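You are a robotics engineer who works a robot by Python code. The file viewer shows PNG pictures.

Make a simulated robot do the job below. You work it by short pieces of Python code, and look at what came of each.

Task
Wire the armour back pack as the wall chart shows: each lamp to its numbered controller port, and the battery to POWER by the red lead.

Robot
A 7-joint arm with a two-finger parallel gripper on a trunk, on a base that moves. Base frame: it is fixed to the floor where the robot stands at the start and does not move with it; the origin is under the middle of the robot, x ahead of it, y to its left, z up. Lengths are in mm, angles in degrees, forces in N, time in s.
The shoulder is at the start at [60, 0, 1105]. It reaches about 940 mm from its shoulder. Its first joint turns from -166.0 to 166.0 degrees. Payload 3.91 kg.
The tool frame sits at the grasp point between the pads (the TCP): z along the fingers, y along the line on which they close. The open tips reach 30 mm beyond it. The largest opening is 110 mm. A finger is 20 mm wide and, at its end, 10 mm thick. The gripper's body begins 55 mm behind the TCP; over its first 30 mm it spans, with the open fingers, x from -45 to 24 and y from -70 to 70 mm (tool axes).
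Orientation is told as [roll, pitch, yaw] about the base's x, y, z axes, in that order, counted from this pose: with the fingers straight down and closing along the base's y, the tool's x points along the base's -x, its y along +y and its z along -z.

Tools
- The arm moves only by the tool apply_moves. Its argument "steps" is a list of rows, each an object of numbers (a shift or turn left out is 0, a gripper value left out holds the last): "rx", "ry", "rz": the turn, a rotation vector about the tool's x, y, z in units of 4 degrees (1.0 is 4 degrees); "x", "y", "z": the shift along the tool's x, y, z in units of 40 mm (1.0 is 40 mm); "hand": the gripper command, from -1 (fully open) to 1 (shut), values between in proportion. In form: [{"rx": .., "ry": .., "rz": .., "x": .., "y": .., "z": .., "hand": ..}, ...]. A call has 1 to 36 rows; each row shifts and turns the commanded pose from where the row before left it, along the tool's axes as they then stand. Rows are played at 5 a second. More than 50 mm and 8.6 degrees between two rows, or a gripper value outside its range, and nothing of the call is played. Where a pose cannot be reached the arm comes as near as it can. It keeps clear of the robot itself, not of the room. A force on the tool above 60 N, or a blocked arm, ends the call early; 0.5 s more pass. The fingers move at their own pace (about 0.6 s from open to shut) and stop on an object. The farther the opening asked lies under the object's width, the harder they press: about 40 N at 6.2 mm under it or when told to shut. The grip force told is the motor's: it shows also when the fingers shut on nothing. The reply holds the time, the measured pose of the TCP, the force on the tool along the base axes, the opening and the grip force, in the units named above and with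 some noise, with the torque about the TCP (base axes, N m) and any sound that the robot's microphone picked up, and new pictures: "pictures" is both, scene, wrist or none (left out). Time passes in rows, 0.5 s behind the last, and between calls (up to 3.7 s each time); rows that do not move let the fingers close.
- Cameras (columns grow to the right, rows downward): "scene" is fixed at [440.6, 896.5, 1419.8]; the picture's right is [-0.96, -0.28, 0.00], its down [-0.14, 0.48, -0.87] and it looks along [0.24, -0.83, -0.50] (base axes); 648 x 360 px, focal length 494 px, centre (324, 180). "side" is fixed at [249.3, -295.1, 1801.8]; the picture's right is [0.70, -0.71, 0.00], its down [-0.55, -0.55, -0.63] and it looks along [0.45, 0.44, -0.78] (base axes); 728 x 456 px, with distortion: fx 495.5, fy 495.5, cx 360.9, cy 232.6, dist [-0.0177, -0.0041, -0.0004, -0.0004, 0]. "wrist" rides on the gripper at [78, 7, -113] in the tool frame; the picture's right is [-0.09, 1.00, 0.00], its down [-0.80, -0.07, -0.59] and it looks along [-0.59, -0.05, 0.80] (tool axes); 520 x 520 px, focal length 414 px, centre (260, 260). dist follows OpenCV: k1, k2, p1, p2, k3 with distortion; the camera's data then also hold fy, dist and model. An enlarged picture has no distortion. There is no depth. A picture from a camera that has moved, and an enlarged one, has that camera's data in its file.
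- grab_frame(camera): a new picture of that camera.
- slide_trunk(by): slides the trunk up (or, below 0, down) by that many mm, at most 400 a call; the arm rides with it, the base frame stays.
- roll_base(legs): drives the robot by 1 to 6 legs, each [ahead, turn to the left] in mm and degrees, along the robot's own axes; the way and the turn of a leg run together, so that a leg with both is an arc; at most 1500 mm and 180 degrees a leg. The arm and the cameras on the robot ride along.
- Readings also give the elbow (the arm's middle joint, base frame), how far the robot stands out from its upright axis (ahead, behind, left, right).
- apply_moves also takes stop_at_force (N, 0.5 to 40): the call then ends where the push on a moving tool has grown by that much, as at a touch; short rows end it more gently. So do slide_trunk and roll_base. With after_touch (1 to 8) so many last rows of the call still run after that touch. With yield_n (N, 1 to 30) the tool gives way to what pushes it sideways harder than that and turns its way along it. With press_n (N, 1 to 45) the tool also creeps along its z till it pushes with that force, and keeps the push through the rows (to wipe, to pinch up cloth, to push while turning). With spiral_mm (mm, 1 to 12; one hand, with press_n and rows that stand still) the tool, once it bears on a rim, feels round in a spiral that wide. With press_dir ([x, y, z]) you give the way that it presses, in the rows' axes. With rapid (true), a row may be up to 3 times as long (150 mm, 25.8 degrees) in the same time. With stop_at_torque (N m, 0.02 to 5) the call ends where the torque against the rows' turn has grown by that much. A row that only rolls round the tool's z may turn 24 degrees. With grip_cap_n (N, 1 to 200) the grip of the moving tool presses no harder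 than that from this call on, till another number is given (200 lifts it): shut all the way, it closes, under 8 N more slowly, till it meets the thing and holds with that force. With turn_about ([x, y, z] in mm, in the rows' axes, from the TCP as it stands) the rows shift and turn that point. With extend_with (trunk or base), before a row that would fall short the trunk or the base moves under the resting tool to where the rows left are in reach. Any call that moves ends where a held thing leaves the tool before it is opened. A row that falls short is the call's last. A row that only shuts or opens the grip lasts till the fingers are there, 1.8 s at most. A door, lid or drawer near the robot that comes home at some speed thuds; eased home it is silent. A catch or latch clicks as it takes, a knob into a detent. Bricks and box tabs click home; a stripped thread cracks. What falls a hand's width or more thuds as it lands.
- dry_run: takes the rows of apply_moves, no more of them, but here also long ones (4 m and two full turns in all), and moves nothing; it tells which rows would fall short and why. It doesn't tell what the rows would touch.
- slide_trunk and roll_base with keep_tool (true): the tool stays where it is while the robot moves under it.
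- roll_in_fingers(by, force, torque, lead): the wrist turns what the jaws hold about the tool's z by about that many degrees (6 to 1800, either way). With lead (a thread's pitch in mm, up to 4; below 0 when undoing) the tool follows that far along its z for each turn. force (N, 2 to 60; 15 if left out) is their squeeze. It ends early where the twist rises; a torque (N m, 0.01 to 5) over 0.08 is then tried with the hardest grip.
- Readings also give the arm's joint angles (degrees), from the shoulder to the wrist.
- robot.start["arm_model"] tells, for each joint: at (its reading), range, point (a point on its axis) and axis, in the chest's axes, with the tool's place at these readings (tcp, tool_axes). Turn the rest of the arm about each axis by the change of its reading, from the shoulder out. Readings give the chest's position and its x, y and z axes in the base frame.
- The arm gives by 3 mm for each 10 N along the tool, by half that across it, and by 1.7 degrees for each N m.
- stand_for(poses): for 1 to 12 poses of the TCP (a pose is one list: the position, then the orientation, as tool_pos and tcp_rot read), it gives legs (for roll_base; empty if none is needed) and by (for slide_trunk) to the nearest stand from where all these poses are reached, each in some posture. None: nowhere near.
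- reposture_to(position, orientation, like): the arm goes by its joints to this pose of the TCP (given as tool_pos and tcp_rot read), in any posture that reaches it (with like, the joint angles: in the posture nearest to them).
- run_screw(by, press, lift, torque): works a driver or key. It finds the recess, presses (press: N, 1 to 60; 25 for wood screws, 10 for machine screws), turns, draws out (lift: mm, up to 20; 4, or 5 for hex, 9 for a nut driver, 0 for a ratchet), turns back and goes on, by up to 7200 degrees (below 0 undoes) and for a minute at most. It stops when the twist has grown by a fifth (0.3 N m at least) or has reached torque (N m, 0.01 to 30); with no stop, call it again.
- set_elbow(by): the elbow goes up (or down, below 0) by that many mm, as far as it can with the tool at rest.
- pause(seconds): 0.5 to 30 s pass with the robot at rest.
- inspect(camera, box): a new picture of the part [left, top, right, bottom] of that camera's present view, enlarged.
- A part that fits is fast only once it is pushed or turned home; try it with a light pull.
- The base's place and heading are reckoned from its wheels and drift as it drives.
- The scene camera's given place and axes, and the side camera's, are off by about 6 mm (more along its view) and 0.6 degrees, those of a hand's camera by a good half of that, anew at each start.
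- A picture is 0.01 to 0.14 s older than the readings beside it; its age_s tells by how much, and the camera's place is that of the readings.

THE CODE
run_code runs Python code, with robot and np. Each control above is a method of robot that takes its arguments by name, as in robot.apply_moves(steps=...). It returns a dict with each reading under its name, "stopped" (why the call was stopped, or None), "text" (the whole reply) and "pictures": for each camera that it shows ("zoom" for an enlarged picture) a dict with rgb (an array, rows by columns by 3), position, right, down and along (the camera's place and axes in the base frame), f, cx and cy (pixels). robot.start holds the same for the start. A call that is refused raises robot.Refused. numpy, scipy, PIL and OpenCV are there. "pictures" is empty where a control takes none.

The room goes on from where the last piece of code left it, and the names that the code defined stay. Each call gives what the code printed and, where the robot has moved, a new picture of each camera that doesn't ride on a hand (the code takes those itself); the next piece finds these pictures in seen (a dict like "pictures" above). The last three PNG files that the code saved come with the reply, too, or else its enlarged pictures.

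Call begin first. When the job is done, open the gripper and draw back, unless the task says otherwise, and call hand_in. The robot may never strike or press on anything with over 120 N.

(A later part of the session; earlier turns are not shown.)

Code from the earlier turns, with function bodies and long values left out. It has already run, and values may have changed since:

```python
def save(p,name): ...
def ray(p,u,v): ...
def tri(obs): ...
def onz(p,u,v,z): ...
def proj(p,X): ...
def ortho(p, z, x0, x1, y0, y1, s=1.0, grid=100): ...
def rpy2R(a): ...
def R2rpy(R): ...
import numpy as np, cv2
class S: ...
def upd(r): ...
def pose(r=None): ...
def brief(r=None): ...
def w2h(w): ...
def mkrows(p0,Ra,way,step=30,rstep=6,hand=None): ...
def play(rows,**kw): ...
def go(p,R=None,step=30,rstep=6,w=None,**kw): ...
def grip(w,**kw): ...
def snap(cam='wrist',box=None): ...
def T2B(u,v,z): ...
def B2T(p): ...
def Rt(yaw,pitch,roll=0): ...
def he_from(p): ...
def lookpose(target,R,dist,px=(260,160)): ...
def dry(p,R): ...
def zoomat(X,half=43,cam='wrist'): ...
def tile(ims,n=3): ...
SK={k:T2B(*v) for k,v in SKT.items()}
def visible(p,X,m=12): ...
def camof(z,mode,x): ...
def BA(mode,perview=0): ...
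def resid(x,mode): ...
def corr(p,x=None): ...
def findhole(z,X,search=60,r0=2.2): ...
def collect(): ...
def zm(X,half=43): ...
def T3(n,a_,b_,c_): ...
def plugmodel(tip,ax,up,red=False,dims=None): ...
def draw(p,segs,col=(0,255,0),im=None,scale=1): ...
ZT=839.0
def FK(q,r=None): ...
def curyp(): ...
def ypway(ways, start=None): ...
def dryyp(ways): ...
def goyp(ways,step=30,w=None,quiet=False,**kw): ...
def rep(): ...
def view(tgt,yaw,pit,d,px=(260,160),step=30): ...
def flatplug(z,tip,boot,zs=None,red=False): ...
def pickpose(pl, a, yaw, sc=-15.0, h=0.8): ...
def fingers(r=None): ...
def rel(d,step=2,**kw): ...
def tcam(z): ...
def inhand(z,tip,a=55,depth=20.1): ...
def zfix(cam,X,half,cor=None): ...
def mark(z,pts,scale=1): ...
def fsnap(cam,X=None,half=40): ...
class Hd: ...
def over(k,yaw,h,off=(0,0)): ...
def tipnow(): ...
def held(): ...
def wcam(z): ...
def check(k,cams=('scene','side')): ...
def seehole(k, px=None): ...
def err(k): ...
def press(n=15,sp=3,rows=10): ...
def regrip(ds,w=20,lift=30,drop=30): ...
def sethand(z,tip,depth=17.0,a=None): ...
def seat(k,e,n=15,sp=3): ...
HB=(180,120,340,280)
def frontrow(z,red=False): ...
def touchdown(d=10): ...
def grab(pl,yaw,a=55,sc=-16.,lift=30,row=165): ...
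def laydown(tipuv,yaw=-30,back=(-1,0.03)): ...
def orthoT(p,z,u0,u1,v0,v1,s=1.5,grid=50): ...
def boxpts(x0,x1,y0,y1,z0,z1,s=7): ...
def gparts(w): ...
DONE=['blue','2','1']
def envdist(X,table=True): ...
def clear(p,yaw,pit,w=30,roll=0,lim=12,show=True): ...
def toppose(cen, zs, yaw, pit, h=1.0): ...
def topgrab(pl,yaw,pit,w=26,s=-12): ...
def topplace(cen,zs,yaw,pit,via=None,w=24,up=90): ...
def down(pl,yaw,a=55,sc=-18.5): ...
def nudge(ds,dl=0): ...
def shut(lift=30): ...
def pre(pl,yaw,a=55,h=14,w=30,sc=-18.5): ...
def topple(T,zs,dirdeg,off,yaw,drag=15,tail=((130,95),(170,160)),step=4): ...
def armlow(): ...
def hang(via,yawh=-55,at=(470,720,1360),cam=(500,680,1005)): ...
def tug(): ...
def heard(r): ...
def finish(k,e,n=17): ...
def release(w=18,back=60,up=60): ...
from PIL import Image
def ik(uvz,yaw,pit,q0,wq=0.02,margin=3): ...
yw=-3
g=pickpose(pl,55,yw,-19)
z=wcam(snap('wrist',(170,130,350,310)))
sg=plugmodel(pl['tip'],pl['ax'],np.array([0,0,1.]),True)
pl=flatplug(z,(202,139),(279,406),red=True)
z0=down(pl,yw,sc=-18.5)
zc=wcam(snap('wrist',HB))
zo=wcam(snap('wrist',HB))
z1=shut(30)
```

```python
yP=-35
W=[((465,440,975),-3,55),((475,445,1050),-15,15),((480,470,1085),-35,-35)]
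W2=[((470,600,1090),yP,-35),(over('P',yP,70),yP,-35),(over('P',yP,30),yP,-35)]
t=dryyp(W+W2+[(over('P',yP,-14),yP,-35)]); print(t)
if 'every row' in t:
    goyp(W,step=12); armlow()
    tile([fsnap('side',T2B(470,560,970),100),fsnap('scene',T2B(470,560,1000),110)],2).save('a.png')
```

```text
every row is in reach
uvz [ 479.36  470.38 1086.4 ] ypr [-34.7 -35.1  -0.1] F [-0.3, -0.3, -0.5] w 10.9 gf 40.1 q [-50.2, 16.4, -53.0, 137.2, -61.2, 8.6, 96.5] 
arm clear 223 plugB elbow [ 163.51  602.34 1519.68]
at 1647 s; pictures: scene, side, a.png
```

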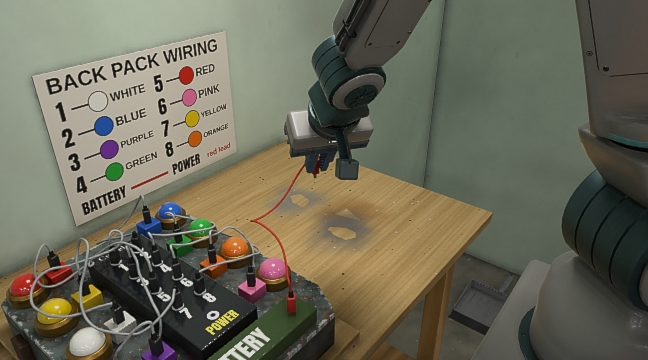

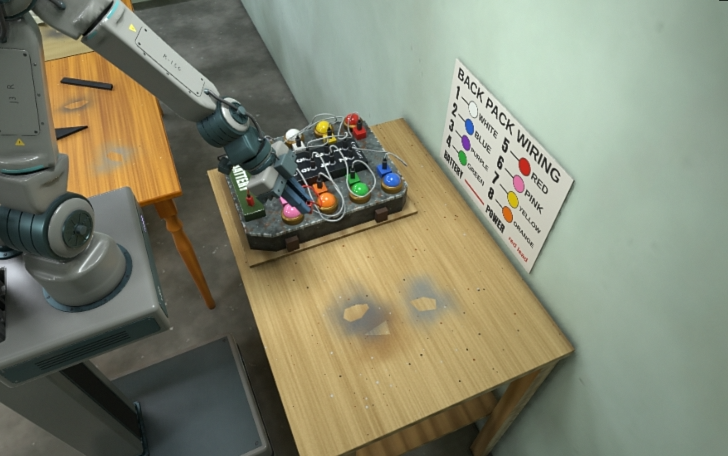

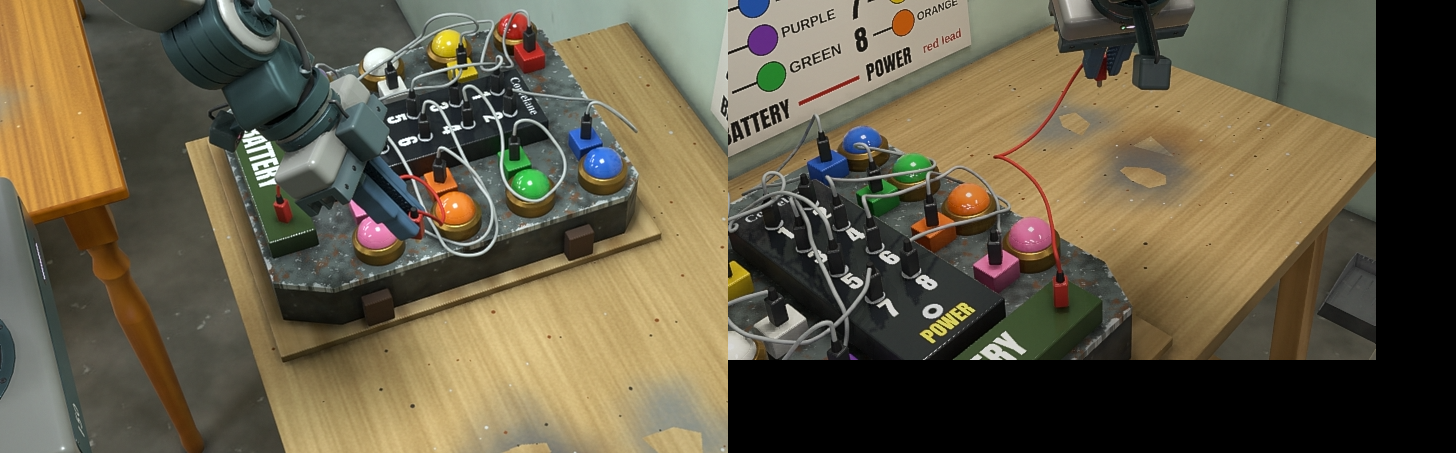

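```python
t=dryyp(W2+[(over('P',yP,-14),yP,-35)]); print(t)
if 'every row' in t:
    goyp(W2,step=9,stop_at_force=4); armlow(); goyp([(over('P',yP,5),yP,-35)],step=8,stop_at_force=4); armlow()
    e=err('P'); check('P')
```

```text
every row is in reach
uvz [ 466.22  709.04 1020.4 ] ypr [-35.3 -35.1  -0.1] F [0.5, -0.1, -0.3] w 10.9 gf 39.7 q [-67.5, 32.1, -34.6, 125.1, -43.4, 24.0, 114.5] 
arm clear 177 plugpurple elbow [ 162.99  724.98 1466.84]
uvz [461.56 708.53 996.7 ] ypr [-35.  -34.6   0.2] F [-0.4, -0.7, 0.6] w 10.9 gf 39.8 q [-68.5, 35.6, -35.4, 125.9, -44.0, 19.8, 117.1] 
arm clear 159 batt elbow [ 166.19  743.56 1452.52]
tip-hole [-0.18 -0.01  6.1 ] (reading [-1.52 -0.38  4.92] ) [ 56.15 243.53 239.45   3.41]
tip-socket [-1.46 -0.25  5.02] F [0.14, -0.2, 0.0]
at 1661 s; pictures: scene, side, a.png
```

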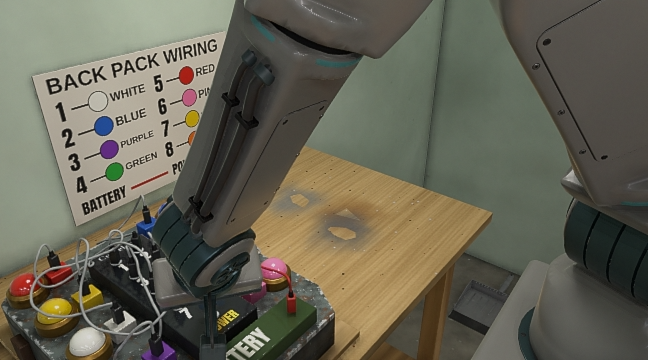

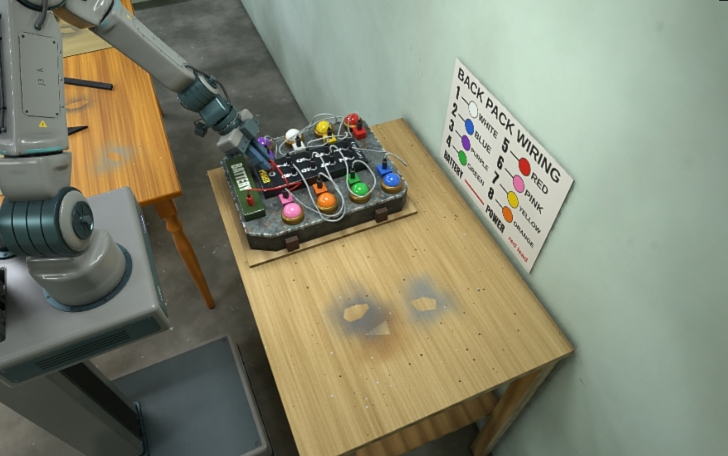

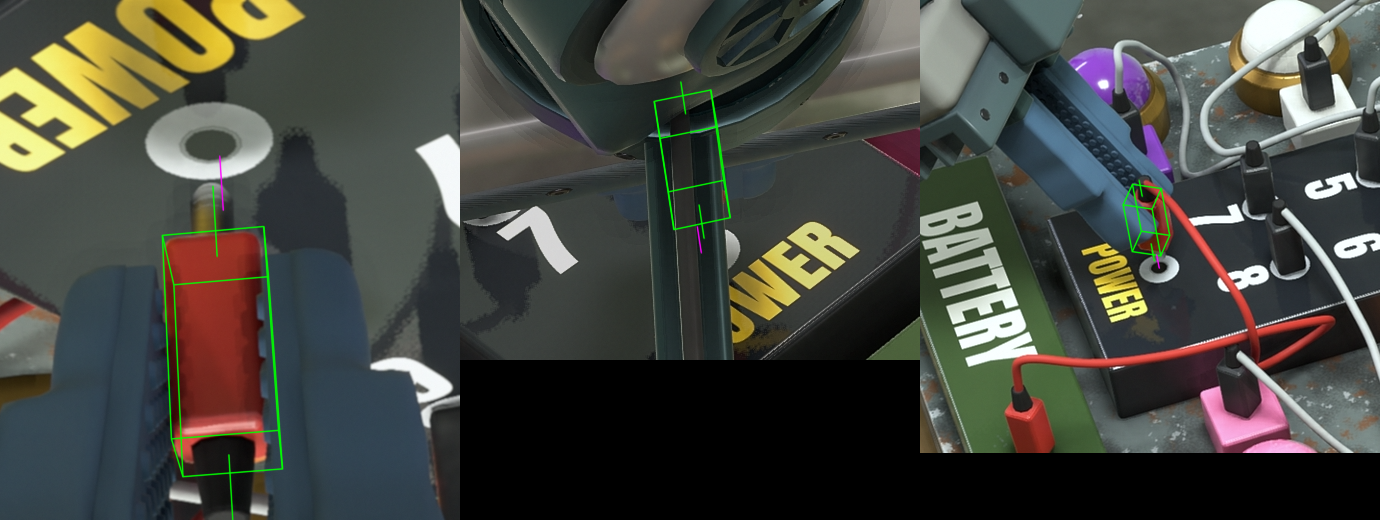

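```python
ok=finish('P',e); print(ok,DONE)
```

```text
tip-hole [-0.54 -0.03  2.79] (reading [-1.31 -0.62  2.42] ) [ 53.53 243.73 253.07   3.36]
uvz [461.83 710.26 981.7 ] ypr [-34.6 -35.9   0.1] F [-0.4, 1.17, 6.52] w 10.9 gf 40.2 q [-71.3, 39.6, -37.9, 126.1, -44.8, 17.0, 120.2] STOP:stopped in row 10: it sank and bears again, or is held from two sides; the commanded pose is now the measured one
    ['the tool went since the first touch: [-0.5, 0.8, -7.1]', 'heard: snap', 'stopped in row 10: it sank and bears again, or is held from two sides; the commanded pose is now the measured one']
depth [-0.35  0.71 -9.49] F [-1.99, -0.49, 0.27] SNAP
uvz [ 431.6   730.72 1090.8 ] ypr [-34.9 -36.1   0.8] F [0.3, -0.2, -0.1] w 17.4 gf 0.0 q [-76.6, 21.1, -37.0, 125.7, -41.0, 35.6, 111.5] 
True ['blue', '2', '1', 'white', '3', 'purple', '5', 'red', 'yellow', '7', 'green', '4', '6', 'pink', 'orange', '8', 'B', 'P']
at 1670 s; pictures: scene, side, c.png
```

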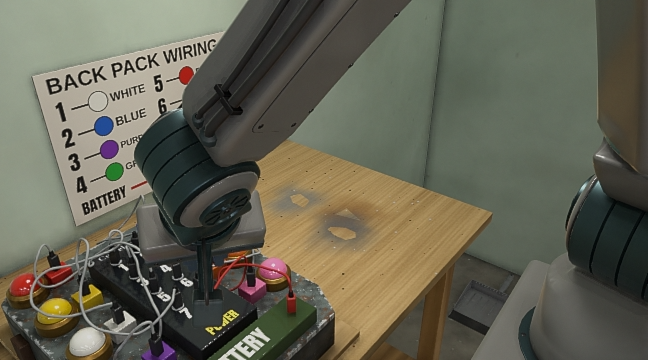

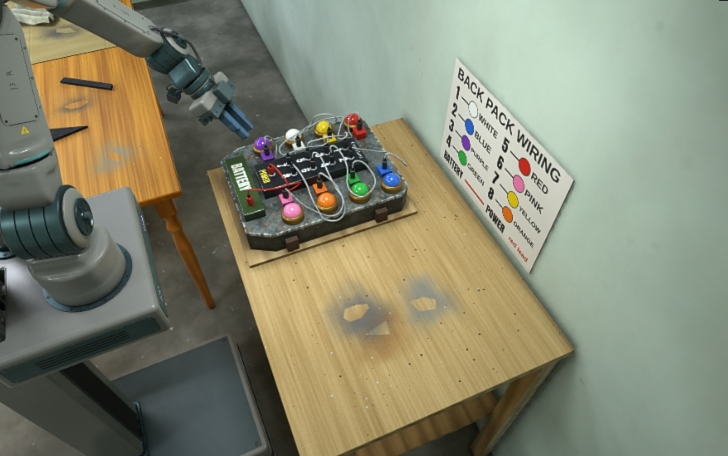

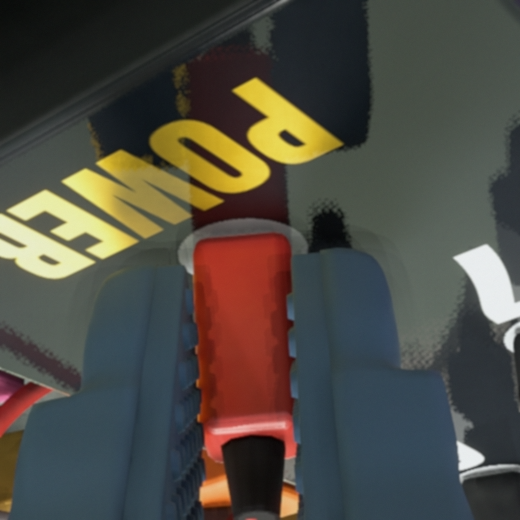

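```python
W=[((440,700,1180),-35,-30),((460,450,1220),-25,-10),((480,300,1200),-10,0)]
t=dryyp(W); print(t)
goyp(W,step=20,w=100,stop_at_force=8); upd(robot.pause(seconds=1))
keys=['1','white','2','blue','3','purple','4','green','5','red','6','pink','7','yellow','8','orange','B','P']
from PIL import ImageDraw
def crop(cam,k,half):
    s=fsnap(cam,SK[k]+[0,0,14.],half); im=np.asarray(s['rgb']).copy()
    c=proj(s,SK[k]+[0,0,14.]); sc=np.linalg.norm(np.array(proj(s,SK[k]+np.array(s['right'])*24))-np.array(proj(s,SK[k])))
    I=Image.fromarray(im); d=ImageDraw.Draw(I)
    for h in (0,26,35):
        p_=proj(s,SK[k]+[0,0,h]); d.ellipse([p_[0]-1.5,p_[1]-1.5,p_[0]+1.5,p_[1]+1.5],fill=(0,255,0))
    I=I.crop((int(c[0]-sc),int(c[1]-sc),int(c[0]+sc),int(c[1]+sc))).resize((250,250),Image.LANCZOS); ImageDraw.Draw(I).text((4,4),k,fill=(255,255,0)); return np.asarray(I)
tile([crop('scene',k,30) for k in keys],6).save('a.png'); tile([crop('side',k,38) for k in keys],6).save('b.png')
```

```text
every row is in reach
uvz [ 482.25  300.47 1197.7 ] ypr [-10.1   0.2  -0.1] F [0.3, 0.5, 0.1] w 99.9 gf 0.0 q [-13.4, 24.3, -54.5, 98.4, 20.9, 68.5, -35.7]
at 1691 s; pictures: scene, side, a.png, b.png
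```

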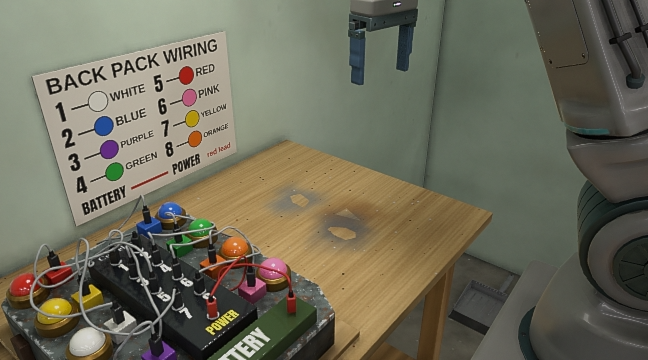

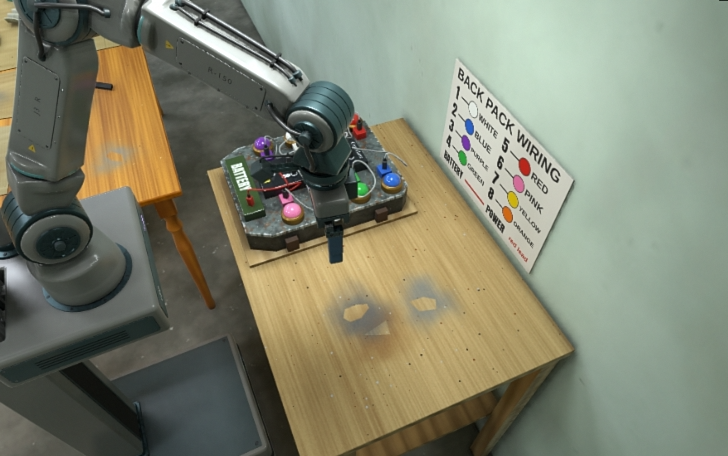

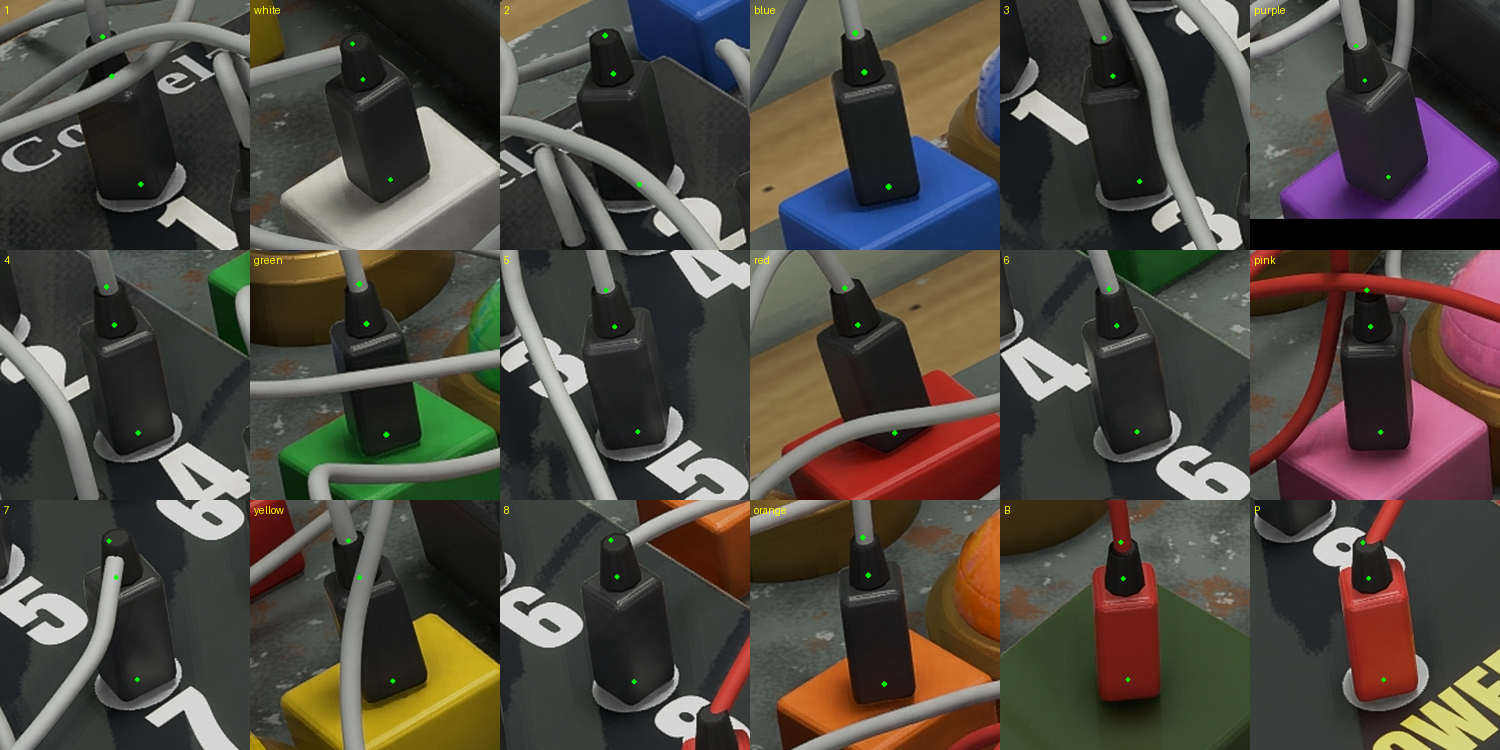

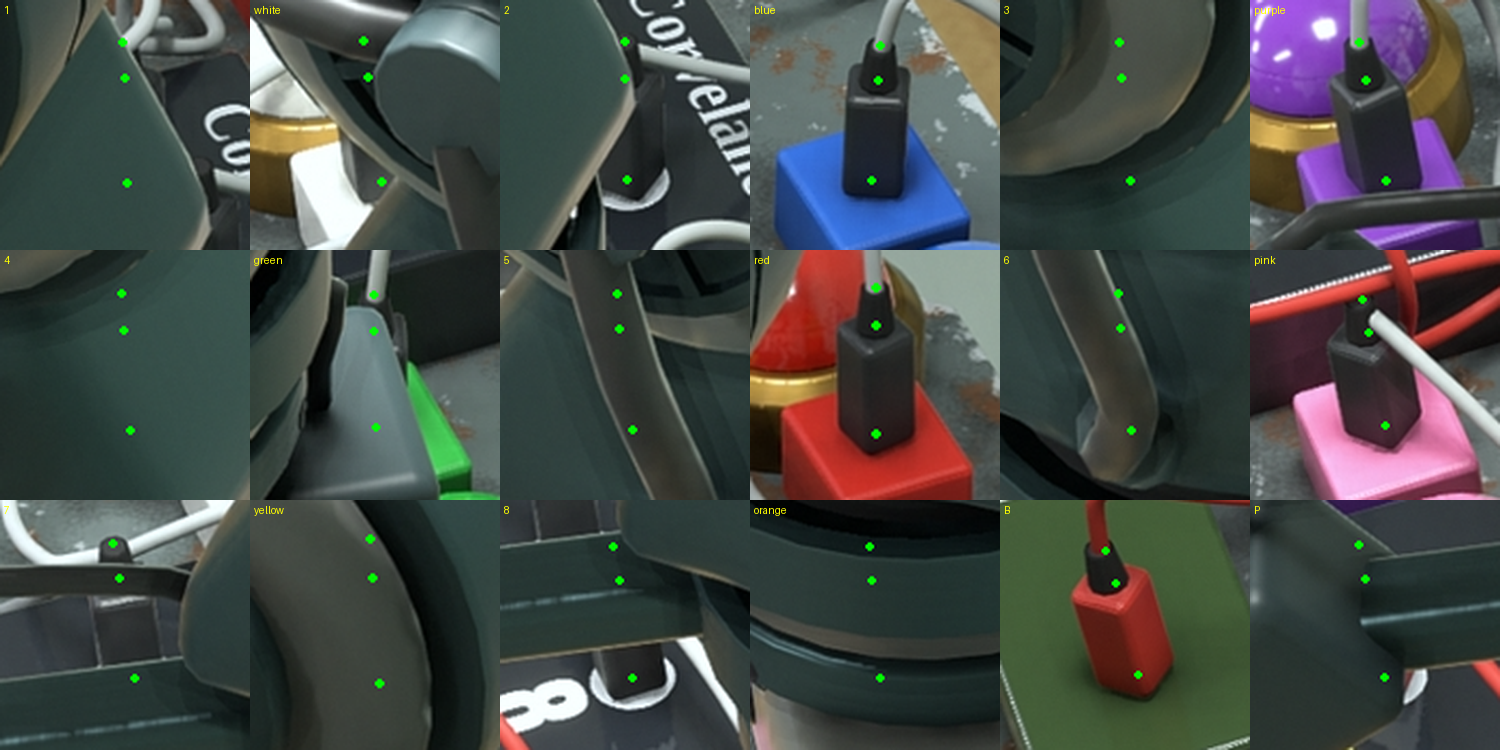

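```python
W=[((450,130,1100),-20,0)]
t=dryyp(W); print(t)
goyp(W,step=20,w=110,stop_at_force=8); upd(robot.pause(seconds=1))
tile([crop('side',k,38) for k in keys],6).save('a.png')
s1=fsnap('side',T2B(590,700,950),95); s2=fsnap('scene',T2B(590,700,950),150)
Image.fromarray(np.asarray(s1['rgb'])).resize((1456,906),Image.LANCZOS).save('b.png'); Image.fromarray(np.asarray(s2['rgb'])).resize((1296,720),Image.LANCZOS).save('c.png')
```

```text
every row is in reach
uvz [ 448.92  131.91 1102.  ] ypr [-19.9   0.2   0.2] F [0.3, -0.6, 0.2] w 109.9 gf 0.0 q [14.6, 41.3, -47.8, 89.7, 32.9, 64.3, -49.3]
at 1701 s; pictures: scene, side, a.png, b.png, c.png
```

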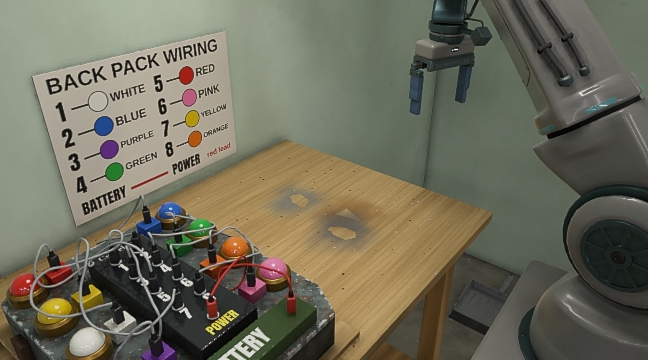

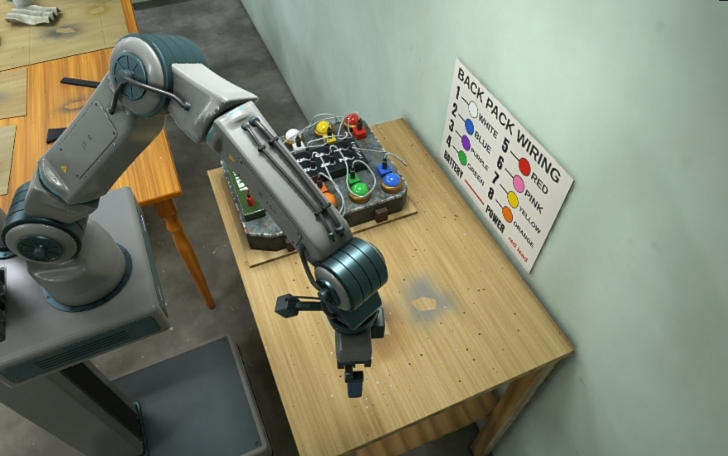

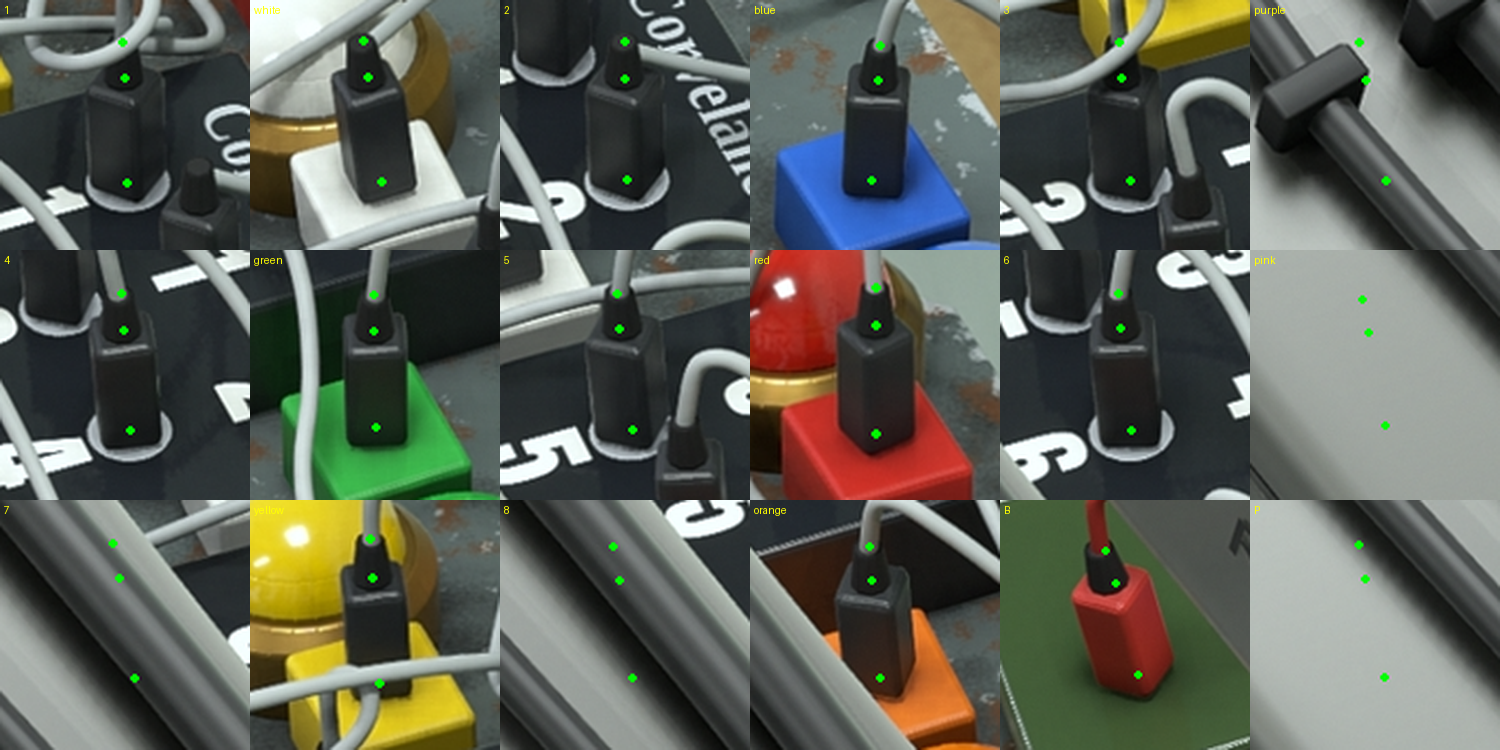

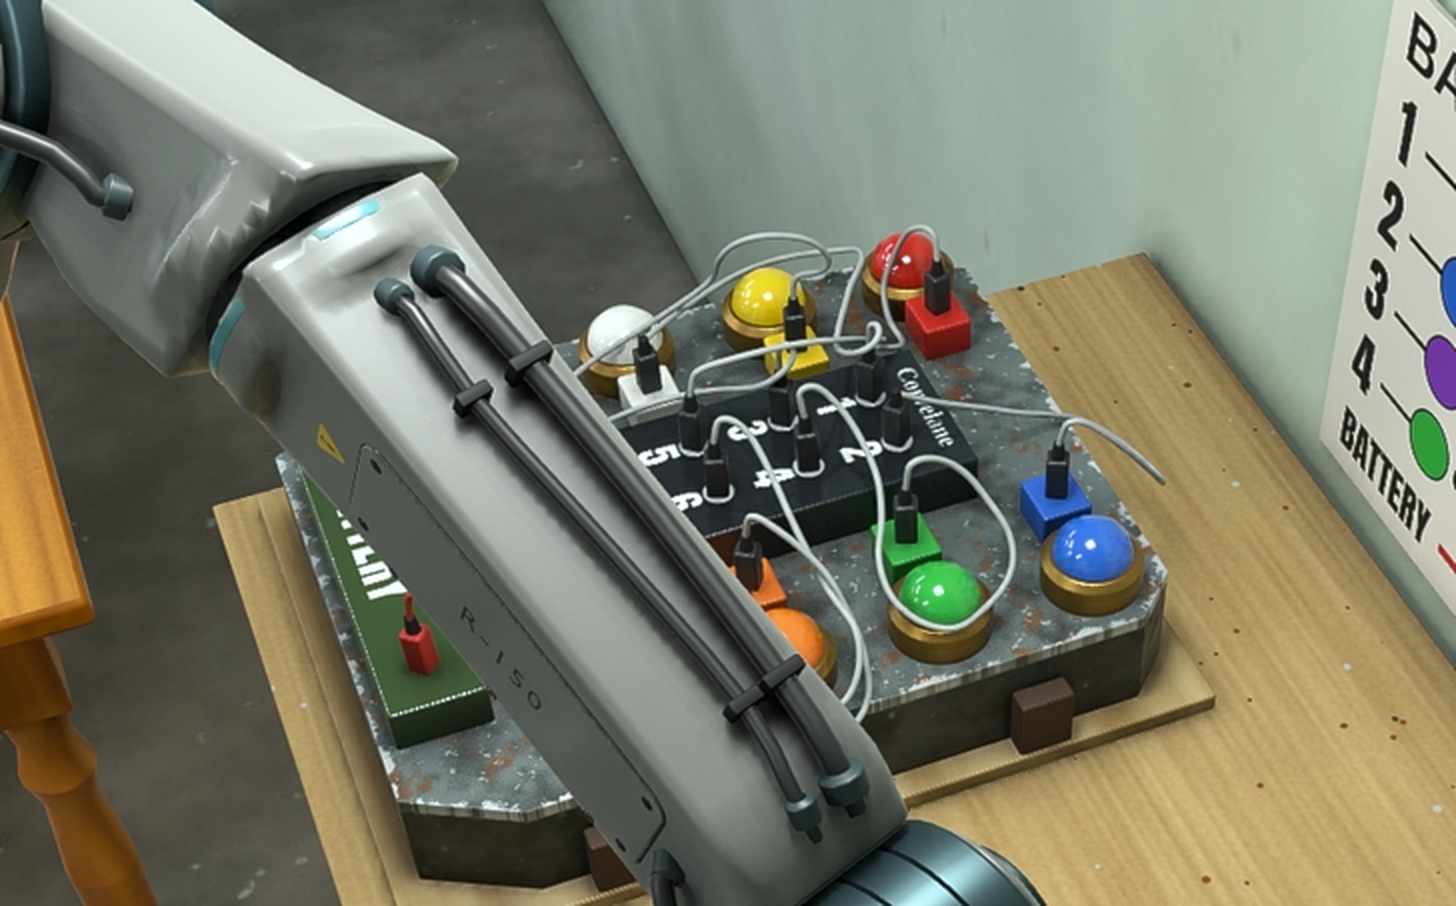

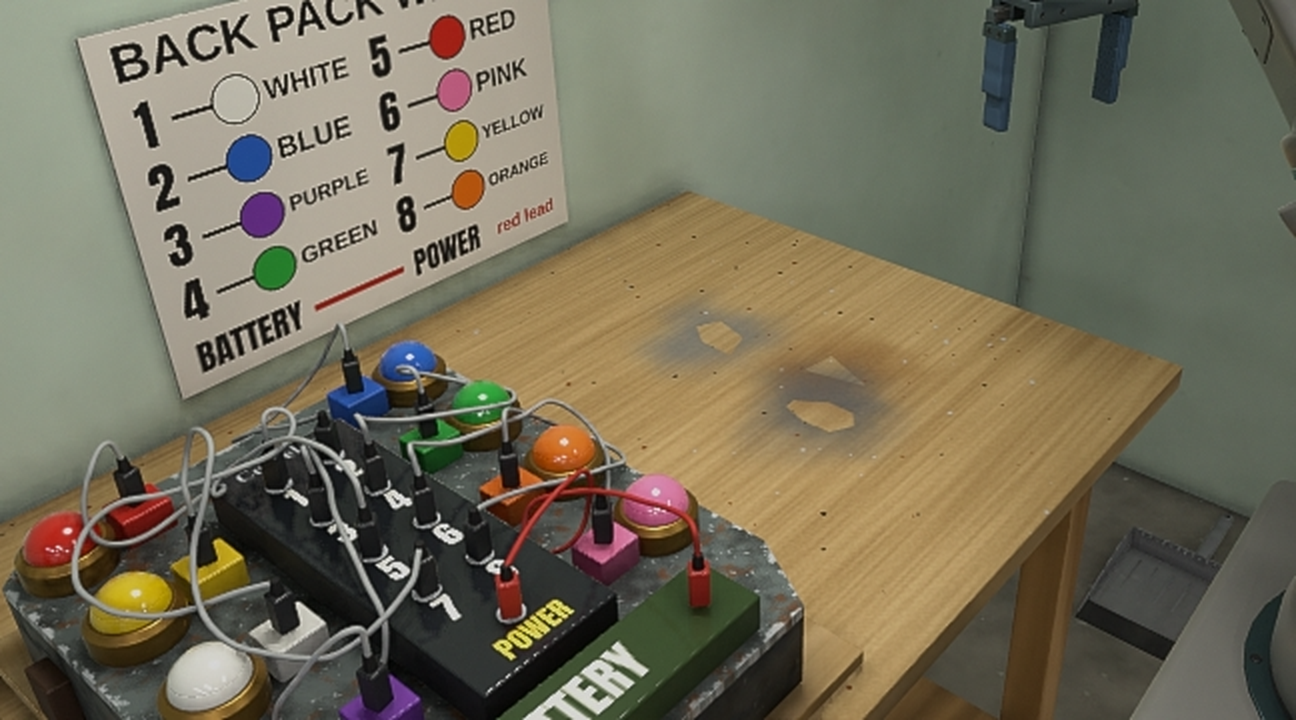

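Request:
hand_in()

```text
Handed in.
```

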